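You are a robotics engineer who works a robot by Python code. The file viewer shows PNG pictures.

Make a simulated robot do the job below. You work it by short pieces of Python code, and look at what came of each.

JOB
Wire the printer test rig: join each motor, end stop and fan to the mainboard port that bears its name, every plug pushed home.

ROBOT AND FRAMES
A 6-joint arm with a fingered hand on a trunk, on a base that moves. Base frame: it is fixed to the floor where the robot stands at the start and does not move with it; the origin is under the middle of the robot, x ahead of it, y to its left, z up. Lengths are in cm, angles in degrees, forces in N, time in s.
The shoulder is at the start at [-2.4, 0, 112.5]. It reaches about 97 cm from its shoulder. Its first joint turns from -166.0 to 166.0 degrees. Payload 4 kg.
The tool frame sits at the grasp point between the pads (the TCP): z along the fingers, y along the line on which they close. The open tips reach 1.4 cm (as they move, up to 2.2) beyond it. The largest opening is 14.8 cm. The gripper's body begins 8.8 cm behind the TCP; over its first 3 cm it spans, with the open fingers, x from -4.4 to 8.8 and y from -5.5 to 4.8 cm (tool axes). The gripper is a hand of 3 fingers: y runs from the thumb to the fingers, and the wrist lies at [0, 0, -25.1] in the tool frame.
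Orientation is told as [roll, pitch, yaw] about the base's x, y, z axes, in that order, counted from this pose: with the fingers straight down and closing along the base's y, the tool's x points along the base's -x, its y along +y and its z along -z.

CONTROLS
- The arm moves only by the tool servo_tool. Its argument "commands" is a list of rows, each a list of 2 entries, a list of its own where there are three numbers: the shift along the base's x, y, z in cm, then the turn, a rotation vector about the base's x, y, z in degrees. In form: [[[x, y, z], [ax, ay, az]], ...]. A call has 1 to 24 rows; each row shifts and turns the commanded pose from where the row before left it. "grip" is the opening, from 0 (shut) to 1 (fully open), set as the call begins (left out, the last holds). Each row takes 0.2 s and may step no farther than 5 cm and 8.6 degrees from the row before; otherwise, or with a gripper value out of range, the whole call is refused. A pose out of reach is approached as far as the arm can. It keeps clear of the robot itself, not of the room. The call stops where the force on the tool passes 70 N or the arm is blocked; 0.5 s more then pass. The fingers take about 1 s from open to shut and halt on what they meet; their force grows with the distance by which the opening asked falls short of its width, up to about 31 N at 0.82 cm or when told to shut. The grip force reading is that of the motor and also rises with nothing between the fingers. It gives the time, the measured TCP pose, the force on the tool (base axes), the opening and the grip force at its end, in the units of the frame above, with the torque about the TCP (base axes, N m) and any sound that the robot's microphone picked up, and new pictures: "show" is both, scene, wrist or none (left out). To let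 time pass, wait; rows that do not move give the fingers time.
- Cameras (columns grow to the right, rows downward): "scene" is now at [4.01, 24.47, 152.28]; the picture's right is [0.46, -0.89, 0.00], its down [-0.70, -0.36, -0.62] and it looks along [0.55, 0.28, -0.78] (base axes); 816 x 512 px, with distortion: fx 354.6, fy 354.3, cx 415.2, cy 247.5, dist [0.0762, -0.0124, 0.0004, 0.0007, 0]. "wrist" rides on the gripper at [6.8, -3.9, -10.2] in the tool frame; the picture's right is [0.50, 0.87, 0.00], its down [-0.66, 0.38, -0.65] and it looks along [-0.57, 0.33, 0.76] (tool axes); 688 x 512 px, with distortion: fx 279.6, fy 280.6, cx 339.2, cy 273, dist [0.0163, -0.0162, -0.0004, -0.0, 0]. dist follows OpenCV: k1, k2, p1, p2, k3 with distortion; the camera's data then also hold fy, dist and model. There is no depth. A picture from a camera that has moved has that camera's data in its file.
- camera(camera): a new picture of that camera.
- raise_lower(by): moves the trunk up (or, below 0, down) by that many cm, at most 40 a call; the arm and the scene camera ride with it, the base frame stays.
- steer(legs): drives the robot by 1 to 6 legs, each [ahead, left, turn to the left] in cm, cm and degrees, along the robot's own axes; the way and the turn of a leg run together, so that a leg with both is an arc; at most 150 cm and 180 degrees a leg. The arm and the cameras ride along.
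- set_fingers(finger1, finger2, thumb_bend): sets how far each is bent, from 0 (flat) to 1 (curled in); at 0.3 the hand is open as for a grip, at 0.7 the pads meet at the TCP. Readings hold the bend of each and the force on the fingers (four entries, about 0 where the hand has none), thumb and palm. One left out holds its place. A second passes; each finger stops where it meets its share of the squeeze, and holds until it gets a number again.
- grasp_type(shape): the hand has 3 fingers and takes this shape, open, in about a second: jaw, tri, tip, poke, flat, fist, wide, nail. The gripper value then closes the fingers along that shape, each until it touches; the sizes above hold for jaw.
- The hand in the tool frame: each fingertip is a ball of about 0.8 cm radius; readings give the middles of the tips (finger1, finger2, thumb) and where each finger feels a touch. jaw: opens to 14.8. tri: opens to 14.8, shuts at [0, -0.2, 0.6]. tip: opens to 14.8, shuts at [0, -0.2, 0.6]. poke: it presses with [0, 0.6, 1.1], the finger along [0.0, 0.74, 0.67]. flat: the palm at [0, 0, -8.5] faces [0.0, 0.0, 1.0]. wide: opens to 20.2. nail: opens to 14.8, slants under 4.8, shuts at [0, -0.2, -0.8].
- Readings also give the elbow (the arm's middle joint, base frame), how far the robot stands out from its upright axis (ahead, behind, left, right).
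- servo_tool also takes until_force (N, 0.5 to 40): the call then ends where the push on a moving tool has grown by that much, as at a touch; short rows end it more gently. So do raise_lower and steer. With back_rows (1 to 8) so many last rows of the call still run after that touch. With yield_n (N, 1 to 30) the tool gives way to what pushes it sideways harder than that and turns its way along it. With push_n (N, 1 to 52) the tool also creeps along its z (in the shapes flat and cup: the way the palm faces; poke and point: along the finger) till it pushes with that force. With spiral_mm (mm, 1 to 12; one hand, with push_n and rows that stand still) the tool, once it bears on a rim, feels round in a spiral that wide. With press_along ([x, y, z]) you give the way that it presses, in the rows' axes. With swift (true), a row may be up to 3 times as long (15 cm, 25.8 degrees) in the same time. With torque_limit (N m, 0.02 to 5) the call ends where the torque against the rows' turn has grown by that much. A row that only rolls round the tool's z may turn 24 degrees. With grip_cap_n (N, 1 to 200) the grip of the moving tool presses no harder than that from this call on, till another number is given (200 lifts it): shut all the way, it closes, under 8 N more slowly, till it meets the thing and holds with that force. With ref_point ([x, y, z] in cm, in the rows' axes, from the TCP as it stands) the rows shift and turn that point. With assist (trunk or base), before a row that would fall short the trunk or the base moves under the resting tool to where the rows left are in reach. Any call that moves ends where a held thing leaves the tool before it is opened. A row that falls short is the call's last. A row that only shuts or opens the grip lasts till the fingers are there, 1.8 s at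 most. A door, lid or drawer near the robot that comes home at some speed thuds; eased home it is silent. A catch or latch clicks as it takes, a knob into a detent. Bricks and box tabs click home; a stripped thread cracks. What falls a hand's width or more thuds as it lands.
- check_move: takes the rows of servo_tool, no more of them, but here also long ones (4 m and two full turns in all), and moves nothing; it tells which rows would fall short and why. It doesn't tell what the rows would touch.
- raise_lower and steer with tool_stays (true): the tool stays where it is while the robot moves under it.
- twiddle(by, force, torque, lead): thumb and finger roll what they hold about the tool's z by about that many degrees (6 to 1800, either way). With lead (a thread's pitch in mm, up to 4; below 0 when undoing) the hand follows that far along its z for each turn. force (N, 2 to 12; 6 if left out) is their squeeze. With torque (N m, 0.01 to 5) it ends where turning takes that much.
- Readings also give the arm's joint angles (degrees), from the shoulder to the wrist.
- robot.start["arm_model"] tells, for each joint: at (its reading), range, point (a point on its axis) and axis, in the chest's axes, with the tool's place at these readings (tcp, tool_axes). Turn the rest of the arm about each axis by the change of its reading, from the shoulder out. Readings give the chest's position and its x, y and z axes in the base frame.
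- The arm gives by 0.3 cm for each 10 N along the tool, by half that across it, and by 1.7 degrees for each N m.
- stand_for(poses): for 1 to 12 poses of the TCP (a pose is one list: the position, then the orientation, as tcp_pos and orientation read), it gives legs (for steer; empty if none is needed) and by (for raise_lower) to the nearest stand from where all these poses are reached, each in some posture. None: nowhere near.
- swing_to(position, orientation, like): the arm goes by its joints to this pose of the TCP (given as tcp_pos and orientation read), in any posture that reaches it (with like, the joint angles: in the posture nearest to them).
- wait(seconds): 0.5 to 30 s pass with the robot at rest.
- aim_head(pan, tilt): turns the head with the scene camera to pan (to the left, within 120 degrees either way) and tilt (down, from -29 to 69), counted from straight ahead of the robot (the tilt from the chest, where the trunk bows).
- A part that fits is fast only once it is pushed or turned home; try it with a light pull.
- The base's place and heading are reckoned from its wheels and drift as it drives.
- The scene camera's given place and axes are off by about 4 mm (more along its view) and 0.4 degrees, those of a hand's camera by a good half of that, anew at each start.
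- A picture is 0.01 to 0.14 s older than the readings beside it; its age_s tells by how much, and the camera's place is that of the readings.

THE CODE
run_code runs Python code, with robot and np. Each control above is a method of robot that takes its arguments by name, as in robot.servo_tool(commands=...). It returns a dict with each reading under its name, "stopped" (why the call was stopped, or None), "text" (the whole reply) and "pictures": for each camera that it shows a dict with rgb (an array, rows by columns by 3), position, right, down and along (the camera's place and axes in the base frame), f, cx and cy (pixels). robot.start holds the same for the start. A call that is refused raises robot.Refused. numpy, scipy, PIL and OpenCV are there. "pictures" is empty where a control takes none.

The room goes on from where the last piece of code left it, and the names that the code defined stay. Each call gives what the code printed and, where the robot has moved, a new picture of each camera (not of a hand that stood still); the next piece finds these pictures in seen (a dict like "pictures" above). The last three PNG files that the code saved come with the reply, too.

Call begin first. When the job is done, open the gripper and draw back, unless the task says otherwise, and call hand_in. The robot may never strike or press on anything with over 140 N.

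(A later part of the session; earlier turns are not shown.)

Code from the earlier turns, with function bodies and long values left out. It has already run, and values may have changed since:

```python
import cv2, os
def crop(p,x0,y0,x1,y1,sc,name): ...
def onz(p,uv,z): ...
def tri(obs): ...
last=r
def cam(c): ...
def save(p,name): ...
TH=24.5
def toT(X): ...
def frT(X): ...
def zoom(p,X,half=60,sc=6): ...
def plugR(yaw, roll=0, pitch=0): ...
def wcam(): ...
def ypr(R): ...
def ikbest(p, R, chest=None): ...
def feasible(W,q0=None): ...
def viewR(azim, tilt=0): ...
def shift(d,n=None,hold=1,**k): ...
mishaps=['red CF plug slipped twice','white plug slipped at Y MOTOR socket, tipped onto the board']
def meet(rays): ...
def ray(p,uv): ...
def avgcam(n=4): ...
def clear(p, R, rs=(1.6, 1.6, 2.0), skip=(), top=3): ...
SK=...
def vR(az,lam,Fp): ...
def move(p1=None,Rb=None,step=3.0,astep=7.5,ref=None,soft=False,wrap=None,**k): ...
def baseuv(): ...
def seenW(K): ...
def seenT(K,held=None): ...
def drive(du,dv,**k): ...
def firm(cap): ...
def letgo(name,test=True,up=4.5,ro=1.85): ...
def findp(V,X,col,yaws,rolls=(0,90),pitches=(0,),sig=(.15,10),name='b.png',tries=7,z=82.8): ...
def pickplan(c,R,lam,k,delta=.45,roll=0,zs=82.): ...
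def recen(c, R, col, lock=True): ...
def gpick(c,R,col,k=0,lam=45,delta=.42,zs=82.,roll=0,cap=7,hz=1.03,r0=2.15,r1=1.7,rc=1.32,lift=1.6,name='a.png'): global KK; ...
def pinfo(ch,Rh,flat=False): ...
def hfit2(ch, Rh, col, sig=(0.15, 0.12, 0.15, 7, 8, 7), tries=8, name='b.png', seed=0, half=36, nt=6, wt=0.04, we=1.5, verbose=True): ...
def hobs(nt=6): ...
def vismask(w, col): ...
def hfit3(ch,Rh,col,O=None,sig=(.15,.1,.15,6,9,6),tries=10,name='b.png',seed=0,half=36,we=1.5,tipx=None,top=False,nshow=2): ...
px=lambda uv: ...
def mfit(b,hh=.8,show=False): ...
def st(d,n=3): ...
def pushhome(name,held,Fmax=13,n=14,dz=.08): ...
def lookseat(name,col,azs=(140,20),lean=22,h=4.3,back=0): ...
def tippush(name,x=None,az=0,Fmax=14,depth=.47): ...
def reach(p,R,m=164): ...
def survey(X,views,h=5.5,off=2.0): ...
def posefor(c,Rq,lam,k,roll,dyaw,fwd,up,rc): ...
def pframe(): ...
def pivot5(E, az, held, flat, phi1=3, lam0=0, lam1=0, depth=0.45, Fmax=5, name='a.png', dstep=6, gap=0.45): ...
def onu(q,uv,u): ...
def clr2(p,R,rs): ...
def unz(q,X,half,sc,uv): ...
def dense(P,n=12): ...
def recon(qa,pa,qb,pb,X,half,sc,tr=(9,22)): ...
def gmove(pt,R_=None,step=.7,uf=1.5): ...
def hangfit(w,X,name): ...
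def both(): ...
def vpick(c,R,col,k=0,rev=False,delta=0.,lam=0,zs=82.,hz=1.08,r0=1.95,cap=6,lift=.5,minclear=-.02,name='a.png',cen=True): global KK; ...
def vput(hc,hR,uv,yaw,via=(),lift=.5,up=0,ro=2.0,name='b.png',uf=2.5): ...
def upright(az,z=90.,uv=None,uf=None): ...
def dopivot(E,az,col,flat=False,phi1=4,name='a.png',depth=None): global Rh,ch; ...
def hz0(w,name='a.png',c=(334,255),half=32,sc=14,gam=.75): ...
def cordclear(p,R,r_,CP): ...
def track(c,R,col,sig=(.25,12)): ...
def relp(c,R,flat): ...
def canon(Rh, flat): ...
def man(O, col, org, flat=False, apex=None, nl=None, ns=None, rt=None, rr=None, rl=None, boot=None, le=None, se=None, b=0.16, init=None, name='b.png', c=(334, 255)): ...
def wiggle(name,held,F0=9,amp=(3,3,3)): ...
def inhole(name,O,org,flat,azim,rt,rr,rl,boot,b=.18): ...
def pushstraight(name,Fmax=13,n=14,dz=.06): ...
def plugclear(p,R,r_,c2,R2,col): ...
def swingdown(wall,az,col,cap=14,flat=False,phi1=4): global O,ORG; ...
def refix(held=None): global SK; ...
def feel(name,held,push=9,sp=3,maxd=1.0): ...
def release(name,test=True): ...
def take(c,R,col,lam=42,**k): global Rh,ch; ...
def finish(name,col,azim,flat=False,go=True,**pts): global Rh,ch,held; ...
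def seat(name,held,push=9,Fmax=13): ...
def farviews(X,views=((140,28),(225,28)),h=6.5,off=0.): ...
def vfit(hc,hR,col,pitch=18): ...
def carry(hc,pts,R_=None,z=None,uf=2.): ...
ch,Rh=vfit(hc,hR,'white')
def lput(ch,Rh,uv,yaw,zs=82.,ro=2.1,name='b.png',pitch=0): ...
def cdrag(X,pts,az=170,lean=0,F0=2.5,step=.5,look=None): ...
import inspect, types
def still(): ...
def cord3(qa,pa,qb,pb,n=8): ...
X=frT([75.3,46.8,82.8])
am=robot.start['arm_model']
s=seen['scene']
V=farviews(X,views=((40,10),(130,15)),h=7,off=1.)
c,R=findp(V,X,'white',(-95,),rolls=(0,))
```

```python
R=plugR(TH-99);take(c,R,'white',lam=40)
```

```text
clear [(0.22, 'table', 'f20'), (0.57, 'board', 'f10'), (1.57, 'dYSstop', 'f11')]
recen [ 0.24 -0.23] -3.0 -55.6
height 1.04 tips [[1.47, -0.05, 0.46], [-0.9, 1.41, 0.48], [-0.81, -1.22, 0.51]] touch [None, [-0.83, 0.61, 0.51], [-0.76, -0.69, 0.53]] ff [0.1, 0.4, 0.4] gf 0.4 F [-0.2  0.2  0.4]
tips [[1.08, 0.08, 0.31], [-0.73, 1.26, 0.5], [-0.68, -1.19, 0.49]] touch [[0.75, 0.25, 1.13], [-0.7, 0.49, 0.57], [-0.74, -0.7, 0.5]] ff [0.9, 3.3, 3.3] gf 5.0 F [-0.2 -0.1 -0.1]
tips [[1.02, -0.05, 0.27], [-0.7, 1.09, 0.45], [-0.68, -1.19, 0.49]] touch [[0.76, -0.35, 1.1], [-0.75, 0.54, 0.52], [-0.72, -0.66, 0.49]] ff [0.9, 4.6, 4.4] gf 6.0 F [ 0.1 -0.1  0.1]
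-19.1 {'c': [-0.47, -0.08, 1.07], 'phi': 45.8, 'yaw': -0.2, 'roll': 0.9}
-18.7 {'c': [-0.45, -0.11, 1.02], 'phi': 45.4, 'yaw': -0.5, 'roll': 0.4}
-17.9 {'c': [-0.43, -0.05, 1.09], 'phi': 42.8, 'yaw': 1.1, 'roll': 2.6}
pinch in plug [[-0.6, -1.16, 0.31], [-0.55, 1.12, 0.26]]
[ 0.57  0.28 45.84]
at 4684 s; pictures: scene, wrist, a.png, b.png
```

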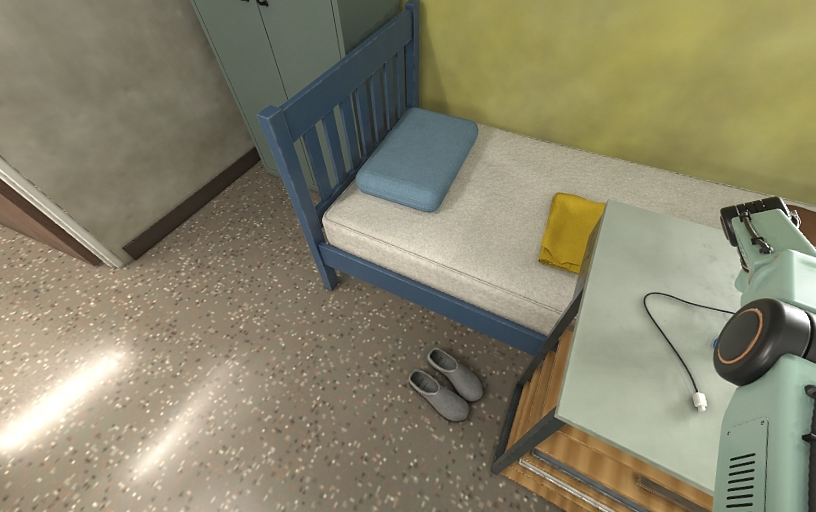

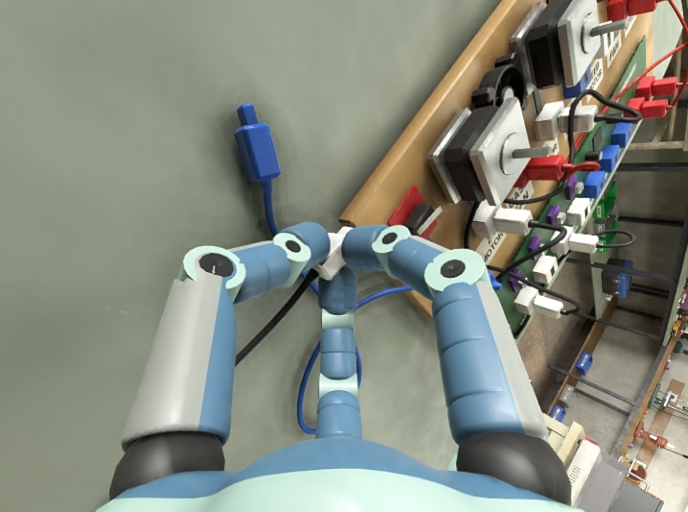

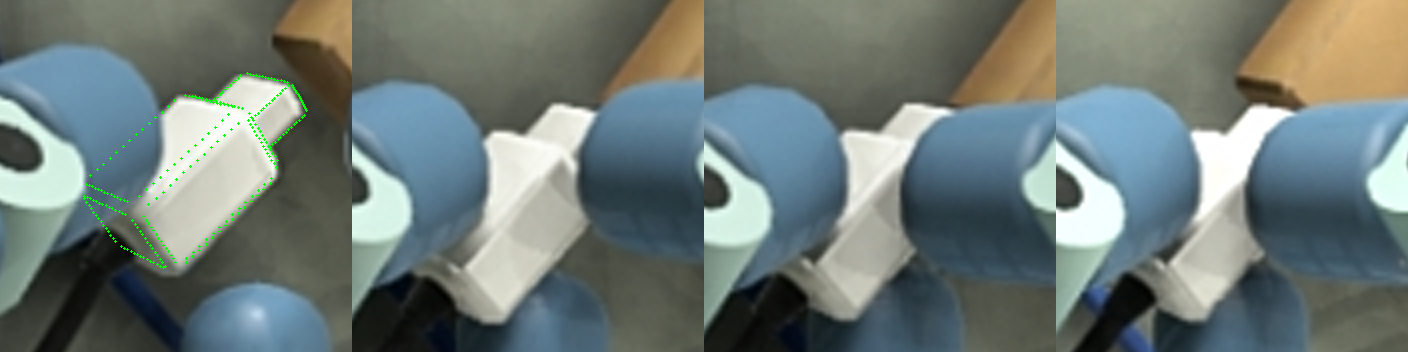

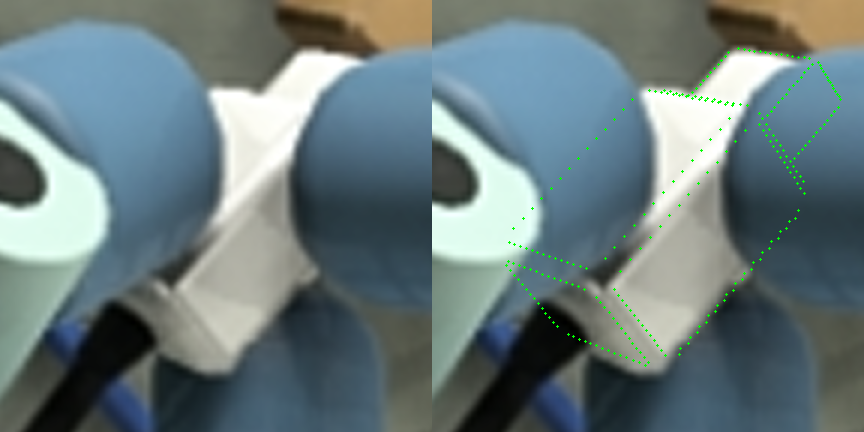

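```python
held=(ch,Rh,'white')
upright(110,90,(73,52),uf=2.);still()
upright(180,92,(65,55),uf=2.);still();g=[wcam()]
drive(-4,-30,tool_stays=True);still();print(baseuv())
upright(180,92,(55,48),uf=2.);still();g.append(wcam())
robot.aim_head(pan=27,tilt=58)
save(np.hstack([q['rgb'] for q in g]),'a.png')
```

```text
[73.3 51.4 90.5] [-0.3  0.2 -0.1] [1.5, 4.7, 0.0, 0.0, 5.0, 0.1] [ 17.  57.   0.  48.   3.  67. 112.]
[65.6 54.9 92.4] [ 0.  -0.2 -0. ] [0.9, 3.8, 0.1, 0.0, 3.8, 0.1] [16. 41.  0. 77.  4. 55. 41.]
base [ 5.22 42.46] 24.4 None
[65.5 56.1 92.4] [-0.2 -0.2 -0.3] [1.2, 4.6, 0.0, 0.1, 4.4, 0.0] [-13.  46.   0.  67.  -1.  60.  72.]
[ 5.21 42.45]
[55.6 47.9 92.6] [-0.1 -0.1  0.1] [1.2, 4.5, 0.0, 0.0, 4.4, 0.0] [-6. 31.  0. 97.  0. 45. 64.]
at 4707 s; pictures: scene, wrist, a.png
```

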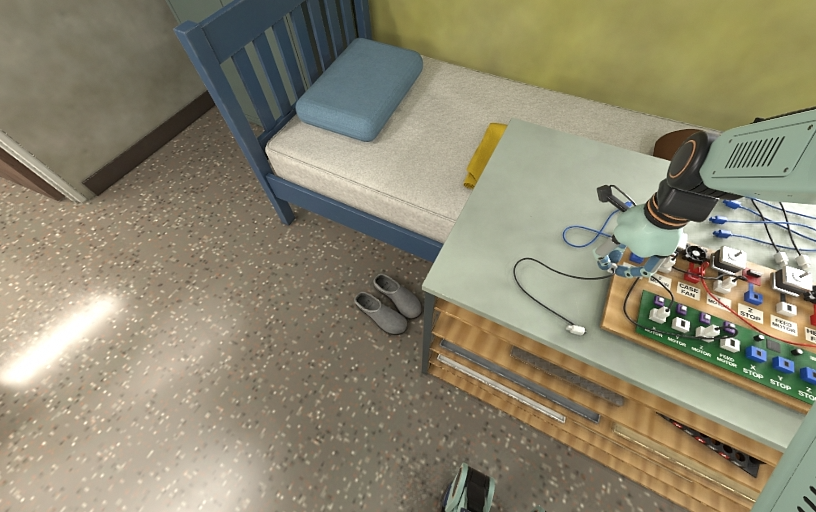

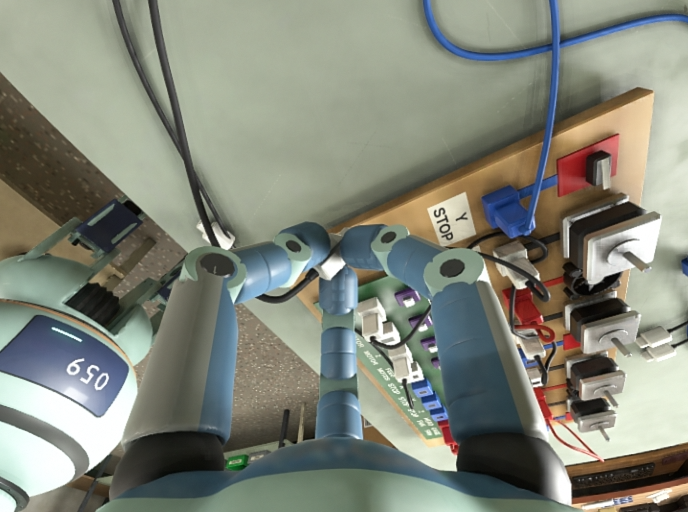

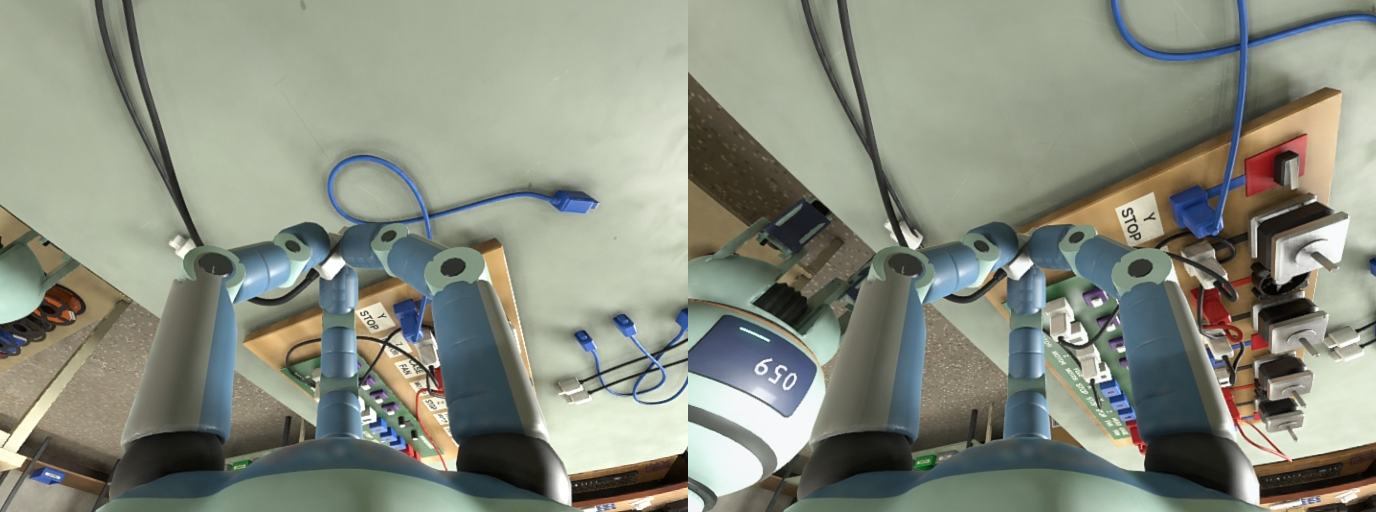

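```python
s=robot.camera(camera='scene')['pictures']['scene'];print([toT(onz(s,q,82.5)).round(1).tolist() for q in ([576,329],[545,308],[516,275],[528,259],[424,290],[700,405])])
g=[s['rgb'][200:420,480:816]]
for uv in ((56,42),(56,36),(55,30)):
    upright(180,93,uv,uf=2.);still();s=robot.camera(camera='scene')['pictures']['scene'];g.append(s['rgb'][200:420,480:816])
save(cv2.resize(np.vstack([np.hstack(g[:2]),np.hstack(g[2:])]),None,fx=2,fy=2,interpolation=cv2.INTER_CUBIC),'a.png')
```

```text
[[44.7, 48.8, 82.5], [46.3, 55.4, 82.5], [51.0, 63.0, 82.5], [56.0, 61.9, 82.5], [38.7, 79.2, 82.5], [40.9, 27.5, 82.5]]
[56.7 42.1 93.3] [-0.3 -0.4  0. ] [1.1, 4.1, 0.1, 0.0, 4.0, 0.0] [ 0. 31.  0. 95.  2. 47. 56.]
[56.7 36.1 93.5] [-0.4  0.1 -0.4] [1.2, 4.4, 0.0, 0.0, 4.3, 0.1] [ 5. 31.  0. 95. -3. 46. 56.]
[55.7 30.  93.7] [0.1 0.2 0.3] [1.2, 4.4, 0.1, 0.0, 4.3, 0.1] [11. 31.  0. 95. -2. 46. 48.]
at 4718 s; pictures: scene, wrist, a.png
```

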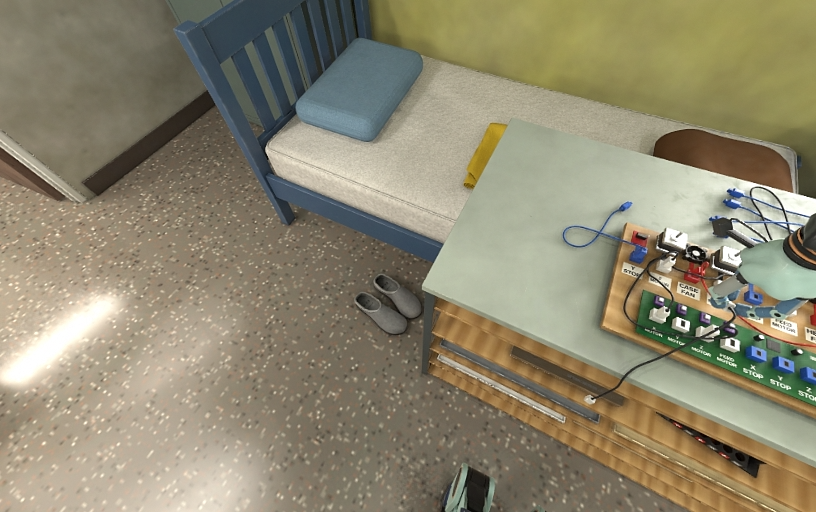

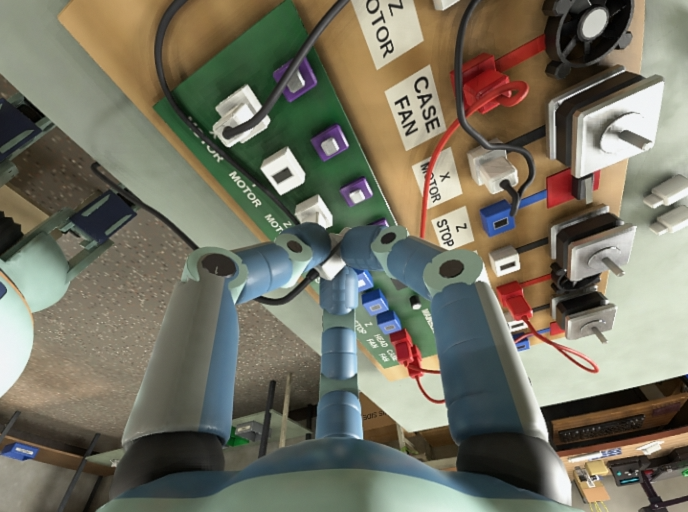

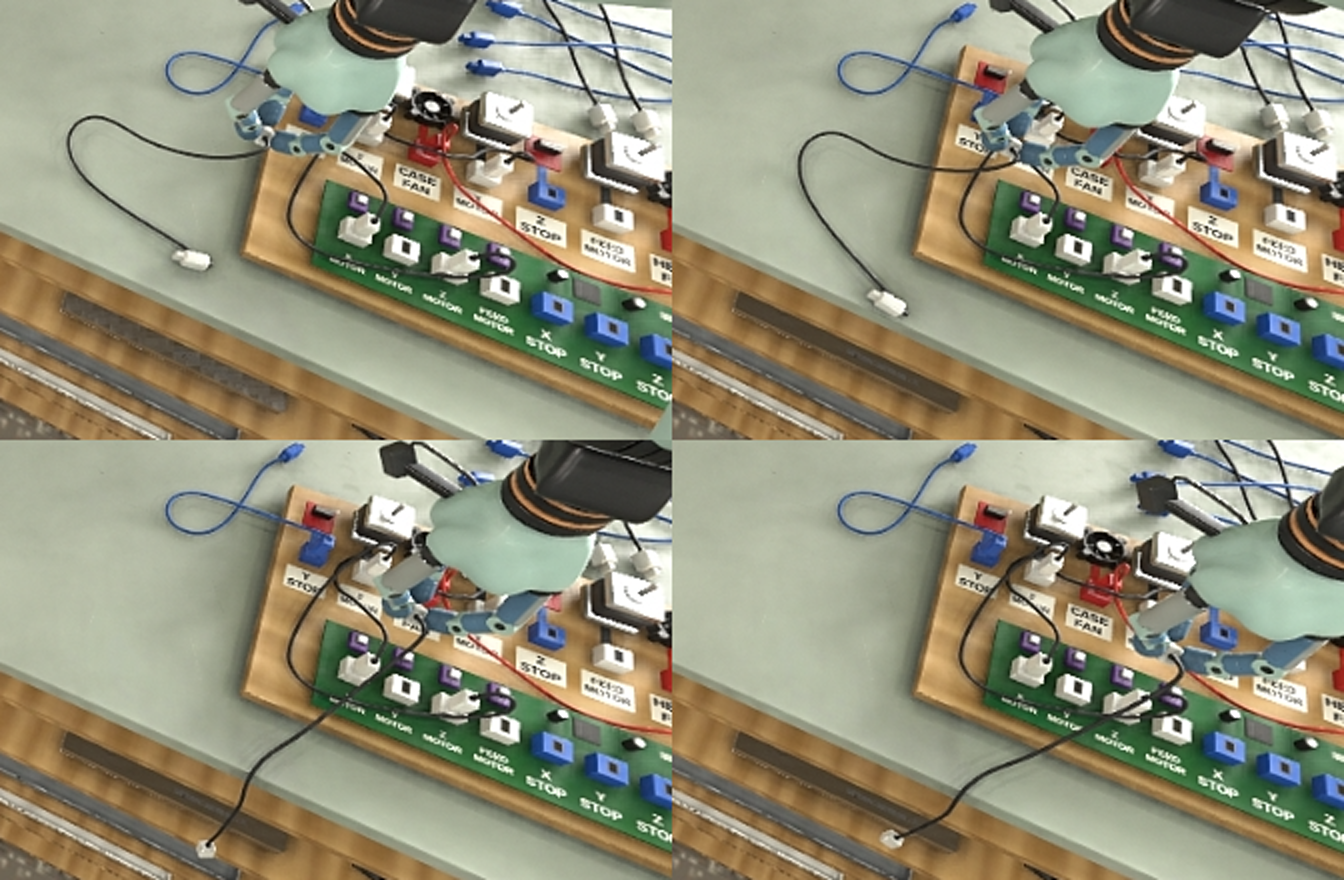

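```python
mishaps.append('white FM lead: free plug was pushed over the table front edge by its stiff cord and dangled; lifted back')
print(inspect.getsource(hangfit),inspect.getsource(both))
Pc,Fp=pframe();print(baseuv(),last['trunk travel left (down, up)'],last['chest position'])
for az in (180,240):
  Rw=vR(az,0,Fp)
  for pt in ((44,38,100),(37,42,110),(37,45,120),(37,45,131),(55,60,131),(60,65,129)): print(az,pt,ikbest(frT(pt)-Rw@Pc,Rw))
s=robot.camera(camera='scene')['pictures']['scene'];crop(s,520,300,760,480,5,'a.png')
```

```text
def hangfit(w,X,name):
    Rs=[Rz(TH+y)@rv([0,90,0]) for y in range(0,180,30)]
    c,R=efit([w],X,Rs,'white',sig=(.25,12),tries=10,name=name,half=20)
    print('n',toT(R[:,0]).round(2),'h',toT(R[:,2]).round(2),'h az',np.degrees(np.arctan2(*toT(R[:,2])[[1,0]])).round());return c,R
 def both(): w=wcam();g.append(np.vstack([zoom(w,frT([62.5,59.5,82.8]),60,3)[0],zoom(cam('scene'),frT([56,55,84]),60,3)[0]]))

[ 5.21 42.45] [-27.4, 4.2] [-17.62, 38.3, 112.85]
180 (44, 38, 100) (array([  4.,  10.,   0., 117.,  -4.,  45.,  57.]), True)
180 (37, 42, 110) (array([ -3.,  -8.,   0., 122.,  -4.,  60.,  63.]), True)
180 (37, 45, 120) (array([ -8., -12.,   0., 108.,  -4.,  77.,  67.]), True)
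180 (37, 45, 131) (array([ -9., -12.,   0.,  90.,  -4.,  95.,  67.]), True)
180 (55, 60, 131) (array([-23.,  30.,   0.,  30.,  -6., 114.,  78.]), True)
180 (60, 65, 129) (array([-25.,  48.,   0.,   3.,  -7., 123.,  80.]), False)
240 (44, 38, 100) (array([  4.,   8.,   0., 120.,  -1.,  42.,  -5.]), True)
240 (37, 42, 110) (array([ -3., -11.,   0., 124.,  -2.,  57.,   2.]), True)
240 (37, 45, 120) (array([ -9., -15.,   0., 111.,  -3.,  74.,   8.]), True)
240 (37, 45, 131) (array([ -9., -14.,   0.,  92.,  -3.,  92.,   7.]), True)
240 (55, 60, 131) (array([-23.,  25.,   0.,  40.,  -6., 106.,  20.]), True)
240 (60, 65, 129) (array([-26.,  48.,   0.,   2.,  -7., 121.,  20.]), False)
at 4719 s; pictures: a.png
```

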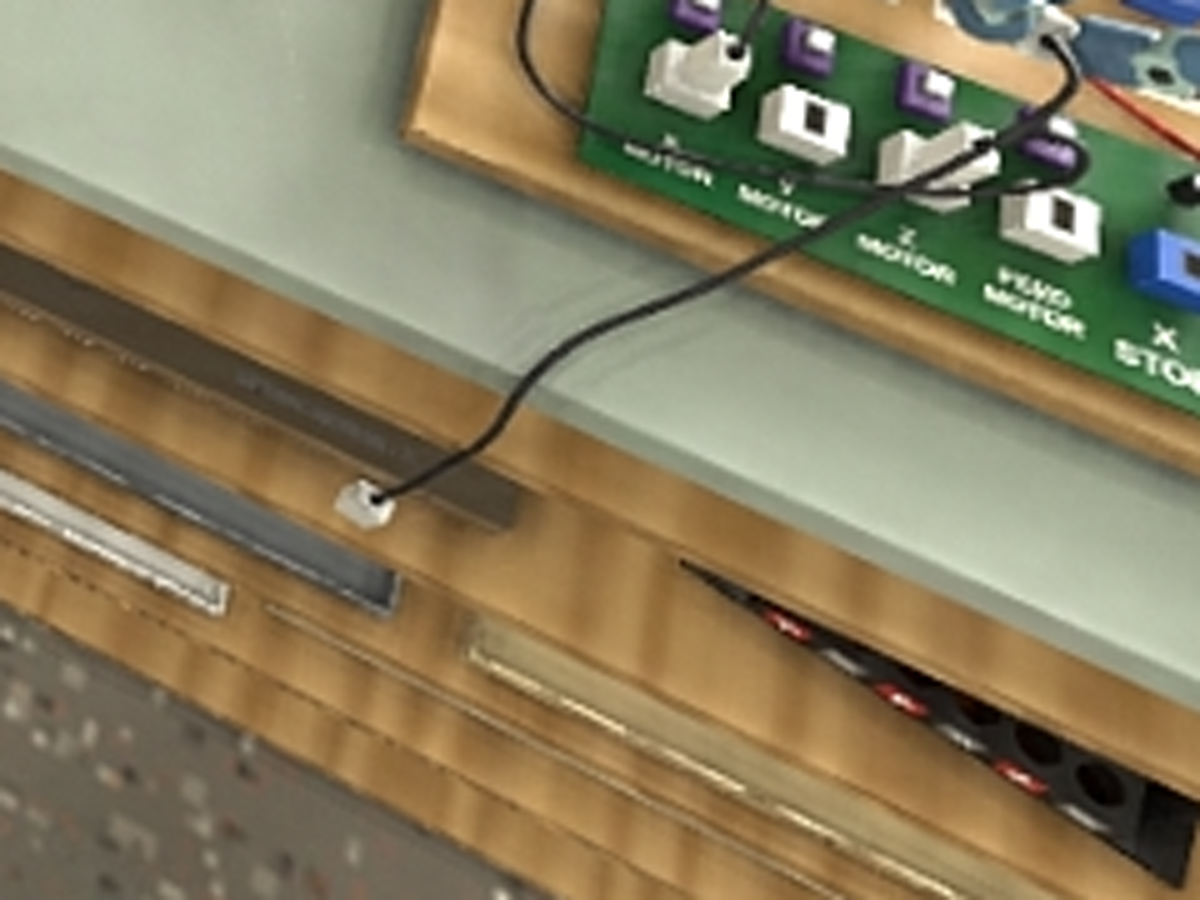

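```python
g=[]
for pt in ((46,37,100),(37,42,110),(35.5,47,120),(35.5,50,129)):
    upright(180,pt[2],pt[:2],uf=2.);still();s=robot.camera(camera='scene')['pictures']['scene'];g.append(s['rgb'][100:500,380:816])
save(np.vstack([np.hstack(g[:2]),np.hstack(g[2:])]),'a.png')
```

```text
[ 46.7  37.1 100.4] [-0.2  0.2 -0.3] [1.3, 5.5, 0.1, 0.0, 5.5, 0.0] [  5.  12.   0. 113.  -4.  47.  56.]
[ 37.6  42.  110.5] [ 0.2 -0.1 -0.2] [1.4, 5.5, 0.0, 0.0, 5.5, 0.0] [ -1.  -9.   0. 122.  -1.  59.  60.]
[ 36.3  47.1 120.7] [-0.2  0.3 -0.1] [1.3, 5.6, 0.0, 0.1, 5.5, 0.0] [-11. -14.   0. 110.  -3.  77.  69.]
[ 36.3  49.8 129.6] [ 0.1  0.  -0. ] [1.9, 5.6, 0.1, 0.0, 5.9, 0.0] [-17. -13.   0.  95.  -3.  91.  74.]
at 4743 s; pictures: scene, wrist, a.png
```

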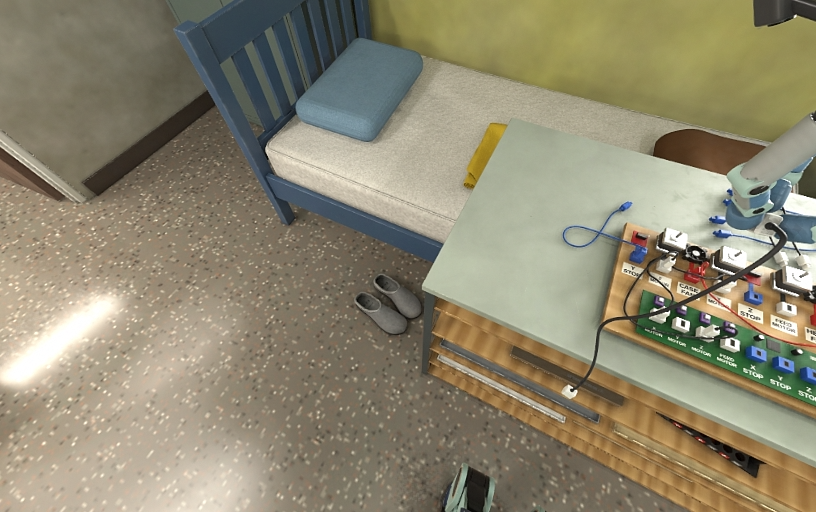

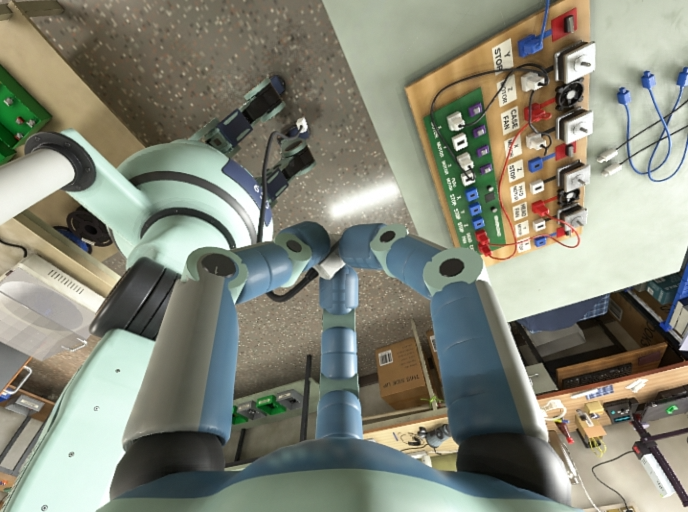

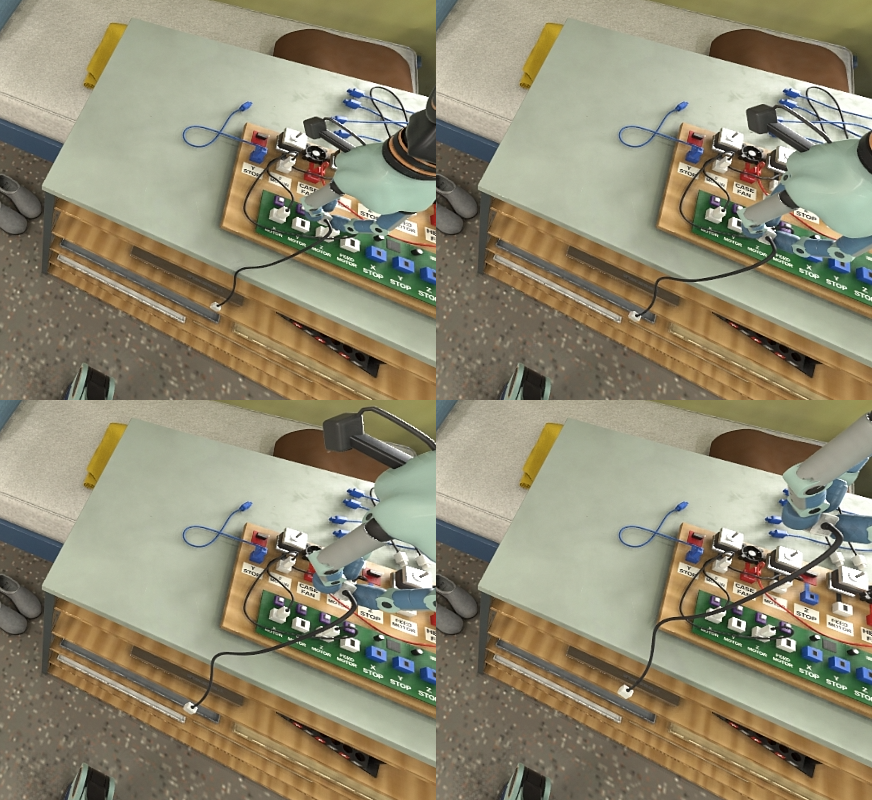

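```python
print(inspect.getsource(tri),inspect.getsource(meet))
w=avgcam(2);s=cam('scene');Xh=meet([ray(w,[302,124]),ray(s,[569,392])]);print(Xh)
Xh=Xh[0] if isinstance(Xh,tuple) else Xh;print(toT(Xh))
save(np.hstack([zoom(w,Xh,20,12)[0],zoom(s,Xh,20,12)[0]]),'a.png')
```

```text
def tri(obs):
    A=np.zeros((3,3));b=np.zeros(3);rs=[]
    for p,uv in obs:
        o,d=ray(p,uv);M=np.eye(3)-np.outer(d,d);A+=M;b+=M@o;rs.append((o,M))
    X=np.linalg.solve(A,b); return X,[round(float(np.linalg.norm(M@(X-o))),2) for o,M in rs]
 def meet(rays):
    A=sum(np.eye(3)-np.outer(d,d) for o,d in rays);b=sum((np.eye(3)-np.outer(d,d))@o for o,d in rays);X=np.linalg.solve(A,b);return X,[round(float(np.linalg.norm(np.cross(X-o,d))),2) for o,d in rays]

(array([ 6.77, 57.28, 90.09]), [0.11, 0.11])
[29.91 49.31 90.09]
at 4743 s; pictures: a.png
```

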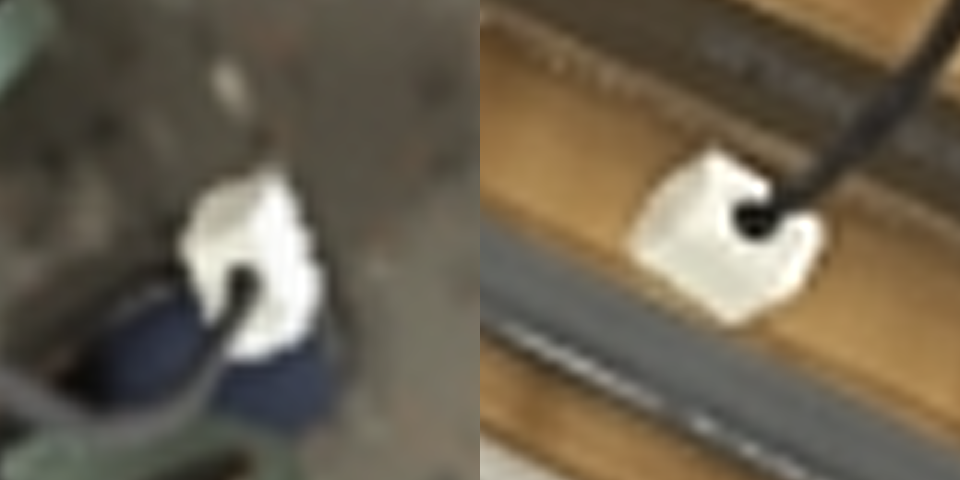

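```python
upright(180,126,(42,52),uf=2.);drive(4.2,10);print(baseuv());still()
upright(180,125,(59.5,62.5),uf=2.);robot.wait(seconds=3);still()
w=avgcam(2);s=cam('scene');Xh=frT([53.9,61.8,86.1])
save(np.hstack([zoom(w,Xh,30,10)[0],zoom(s,Xh,30,10)[0]]),'a.png')
```

```text
base [ 9.47 52.13] 23.9 None
[ 9.47 52.13]
[ 46.8  61.7 126.3] [ 0.2 -0.5  0.1] [1.0, 6.5, 0.0, 0.0, 6.4, 0.1] [-16.  -4.   0.  90.  -1.  86.  74.]
[ 60.1  62.4 125.5] [ 0.2 -0.2 -0. ] [0.9, 6.1, 0.1, 0.1, 6.5, 0.1] [-12.  19.   0.  60.  -1.  94.  70.]
at 4758 s; pictures: scene, wrist, a.png
```

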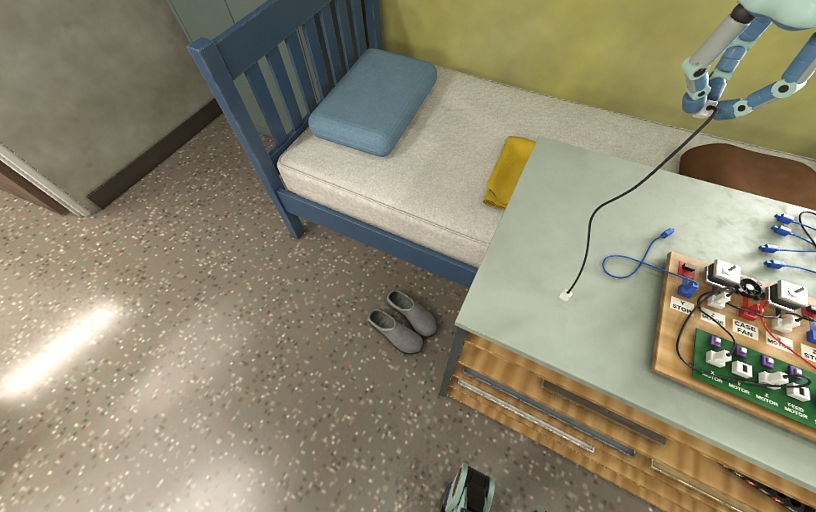

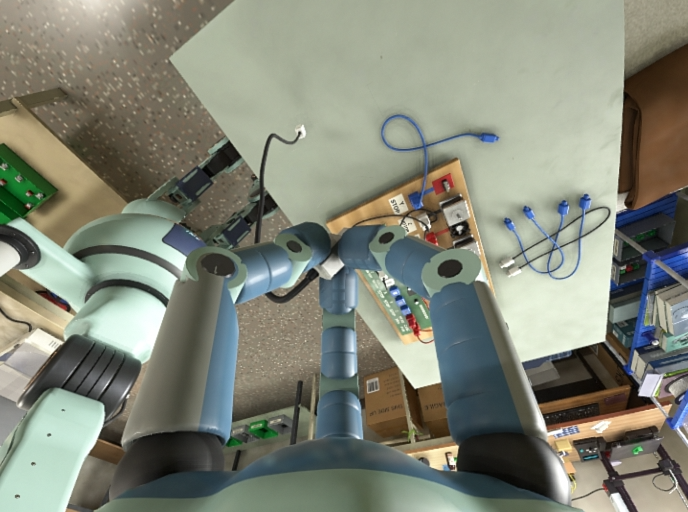

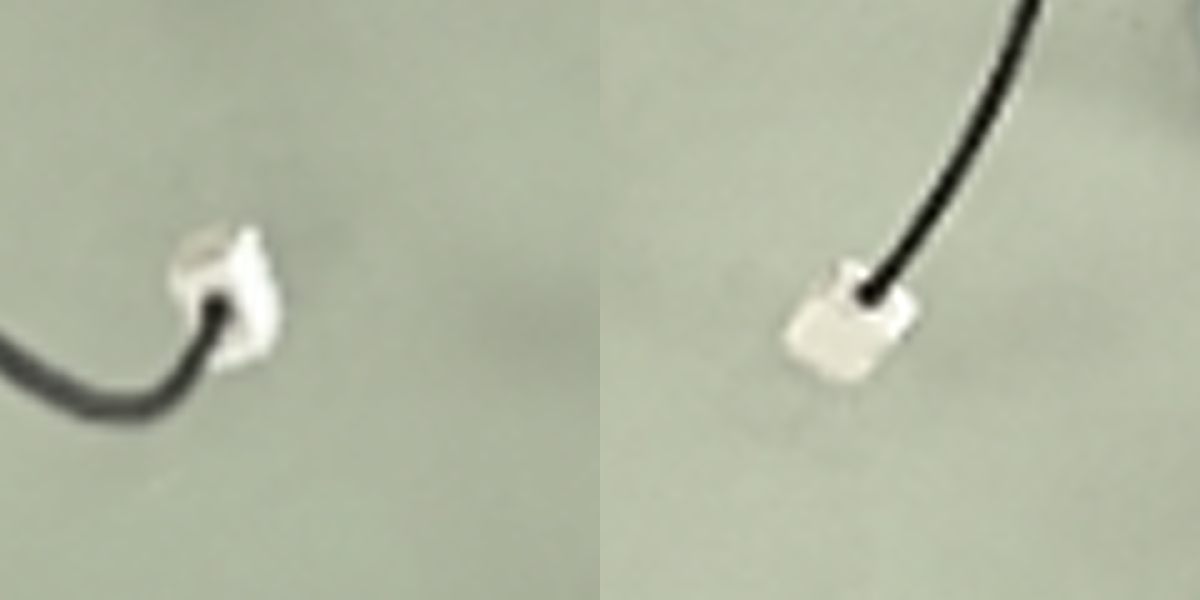

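```python
def zz(q,X,half,sc,uv): _,(x0,y0,s_)=zoom(q,X,half,sc);return [x0+(uv[0]+.5)/sc-.5,y0+(uv[1]+.5)/sc-.5]
Xh2=meet([ray(w,zz(w,Xh,30,10,(218,310))),ray(s,zz(s,Xh,30,10,(272,295)))]);print(toT(Xh2[0]),Xh2[1]);zz_=Xh2[0][2]
for q,a,b in ((w,(178,282),(220,368)),(w,(255,228),(283,325)),(s,(185,338),(240,382)),(s,(250,260),(320,305))):
    d=toT(onz(q,zz(q,Xh,30,10,b),zz_)-onz(q,zz(q,Xh,30,10,a),zz_));print(d.round(2),np.degrees(np.arctan2(d[1],d[0])).round())
c_,R_=hangfit(w,Xh2[0]-[0,0,1.3],'a.png');c_,R_=hangfit(s,Xh2[0]-[0,0,1.3],'b.png')
```

```text
[52.95 62.77 87.55] [0.11, 0.11]
[-0.12 -1.36  0.  ] -95.0
[-0.37 -1.38  0.  ] -105.0
[-0.44 -1.15  0.  ] -111.0
[-0.36 -1.41  0.  ] -104.0
efit [(-13, [52.93, 62.57, 86.4], [-14.0, 81.0, -95.0]), (-8, [53.08, 62.53, 86.26], [-174.0, 79.0, 102.0]), (-7, [53.13, 62.53, 86.29], [-172.0, 85.0, 106.0])]
n [ 0.15 -0.04 -0.99] h [-0.15 -0.99  0.01] h az -98.0
Traceback (most recent call last):
  File "code502", line 5, in <module>
    c_,R_=hangfit(w,Xh2[0]-[0,0,1.3],'a.png');c_,R_=hangfit(s,Xh2[0]-[0,0,1.3],'b.png')
                                                    ~~~~~~~^^^^^^^^^^^^^^^^^^^^^^^^^^^^
  File "code397", line 4, in hangfit
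    c,R=efit([w],X,Rs,'white',sig=(.25,12),tries=10,name=name,half=20)
        ~~~~^^^^^^^^^^^^^^^^^^^^^^^^^^^^^^^^^^^^^^^^^^^^^^^^^^^^^^^^^^
  File "code243", line 11, in efit
    m=fingermask(q)
  File "code50", line 9, in fingermask
    for az,t in zip((30,150,-90),p['tips']):
                                 ~^^^^^^^^
KeyError: 'tips'
at 4758 s; pictures: a.png
```

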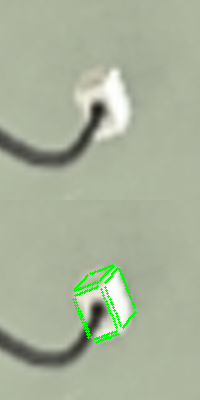

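```python
e=np.array([np.cos(np.radians(-101)),np.sin(np.radians(-101)),0]);g=[];Xg=frT([53,61.5,83.5])
def both(): w=wcam();g.append(np.vstack([zoom(w,Xg,30,5)[0],zoom(cam('scene'),Xg,30,5)[0]]))
shift([0,0,-2.5],n=10,hold=3);both()
for a,b in ((2.5,.5),(2.5,1.),(3,1.6),(4,2.2)):
    shift(frT(e*a-[0,0,b]),n=10,hold=3);both()
save(np.hstack(g),'a.png');still()
```

```text
[ 58.1  50.8 117.8] [-0.2 -0.2 -0.2] [0.8, 6.4, 0.0, 0.0, 6.3, 0.0] [ 1. 13.  0. 82.  1. 78. 57.]
at 4772 s; pictures: scene, wrist, a.png
```

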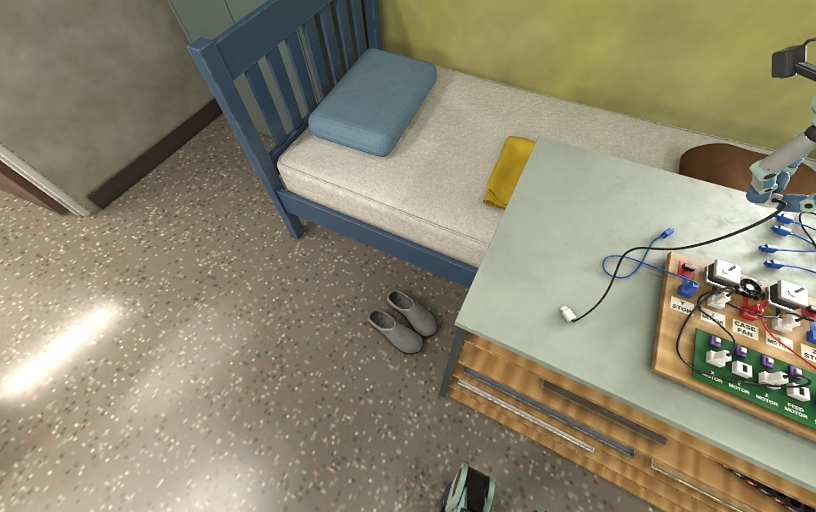

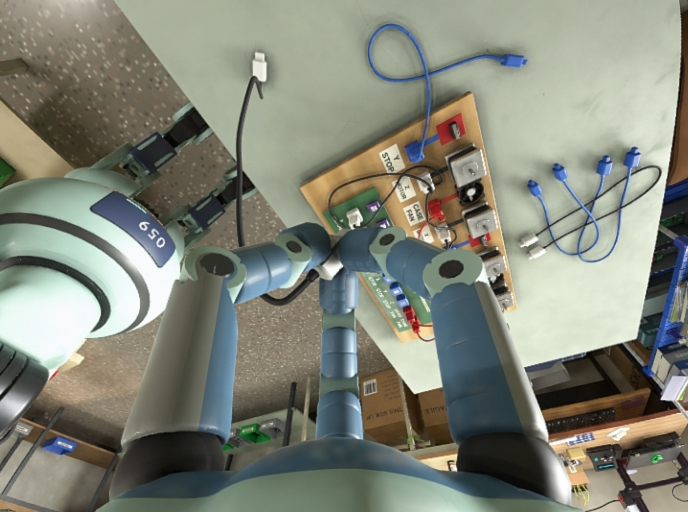

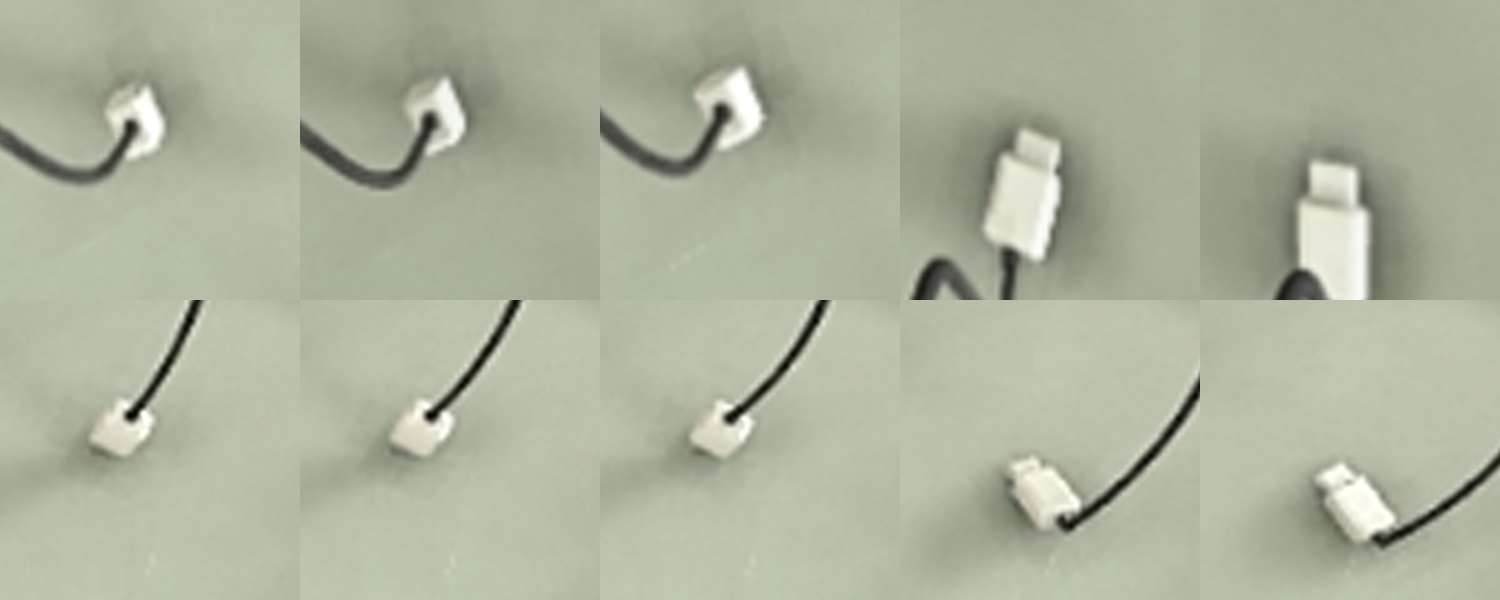

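```python
upright(180,122,(59,57),uf=2.);upright(180,125,(60,64),uf=2.);upright(180,125,(60.5,70),uf=2.);robot.wait(seconds=3);still()
w=avgcam(3);s=cam('scene');Xh=frT([54,70.2,86.5])
save(np.hstack([zoom(w,Xh,30,10)[0],zoom(s,Xh,30,10)[0]]),'b.png')
c_,R_=hangfit(w,Xh,'a.png')
```

```text
[ 61.1  69.9 126. ] [ 0.  -0.  -0.2] [0.8, 5.9, 0.1, 0.0, 6.1, 0.1] [-21.  25.   0.  49.  -2.  98.  78.]
efit [(-9, [54.09, 69.57, 86.61], [-3.0, 81.0, 0.0]), (-3, [54.15, 69.85, 86.79], [-45.0, 79.0, 150.0]), (-1, [54.0, 69.72, 86.83], [-169.0, 77.0, 113.0])]
n [ 0.16 -0.01 -0.99] h [ 0.98 -0.06  0.16] h az -4.0
at 4786 s; pictures: scene, wrist, b.png, a.png
```

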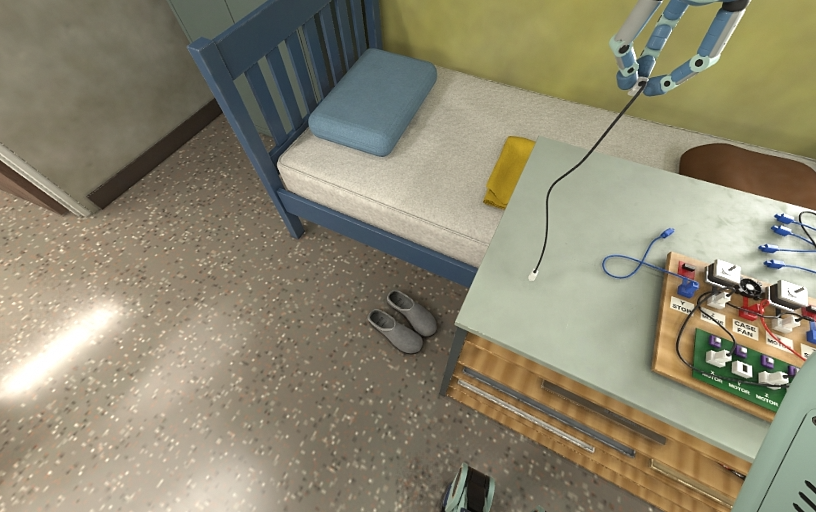

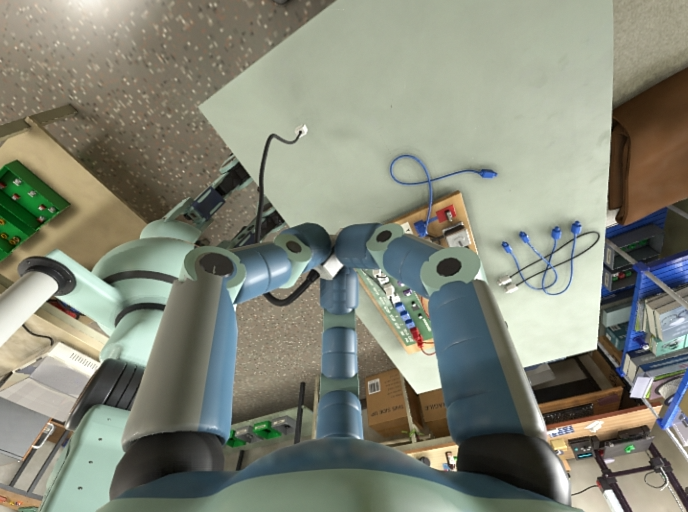

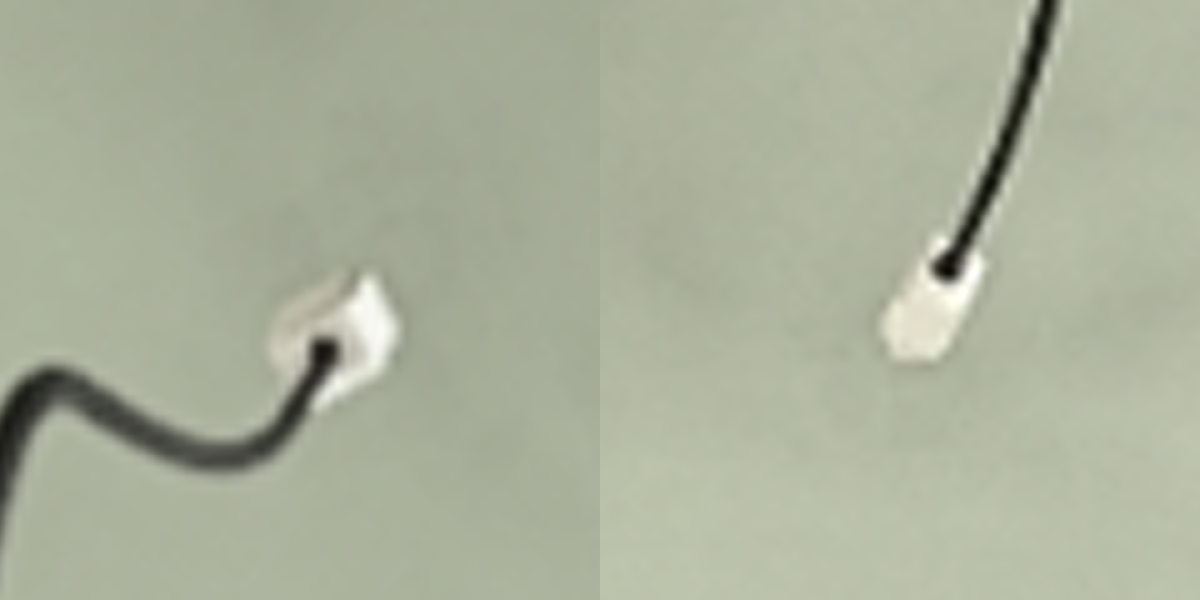

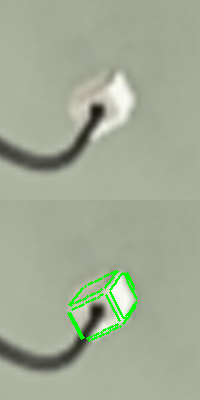

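```python
upright(180,124,(66,64),uf=2.);robot.wait(seconds=2);still()
e=np.array([np.cos(np.radians(177)),np.sin(np.radians(177)),0]);g=[];Xg=frT([58,64,83.5]);both()
shift([0,0,-1.9],n=8,hold=3);both()
for a,b in ((4,.3),(3,1.),(3,1.6)):
    shift(frT(e*a-[0,0,b]),n=10,hold=3);both()
save(np.hstack(g),'a.png');still()
```

```text
[ 66.8  63.8 124.3] [ 0.  -0.3 -0. ] [0.5, 6.0, 0.0, 0.1, 6.1, 0.0] [-14.  37.   0.  30.  -5. 106.  70.]
[ 56.9  64.4 119.5] [-0.1  0.   0.1] [0.4, 6.1, 0.0, 0.0, 6.1, 0.1] [-18.  14.   0.  78.  -5.  82.  76.]
at 4804 s; pictures: scene, wrist, a.png
```

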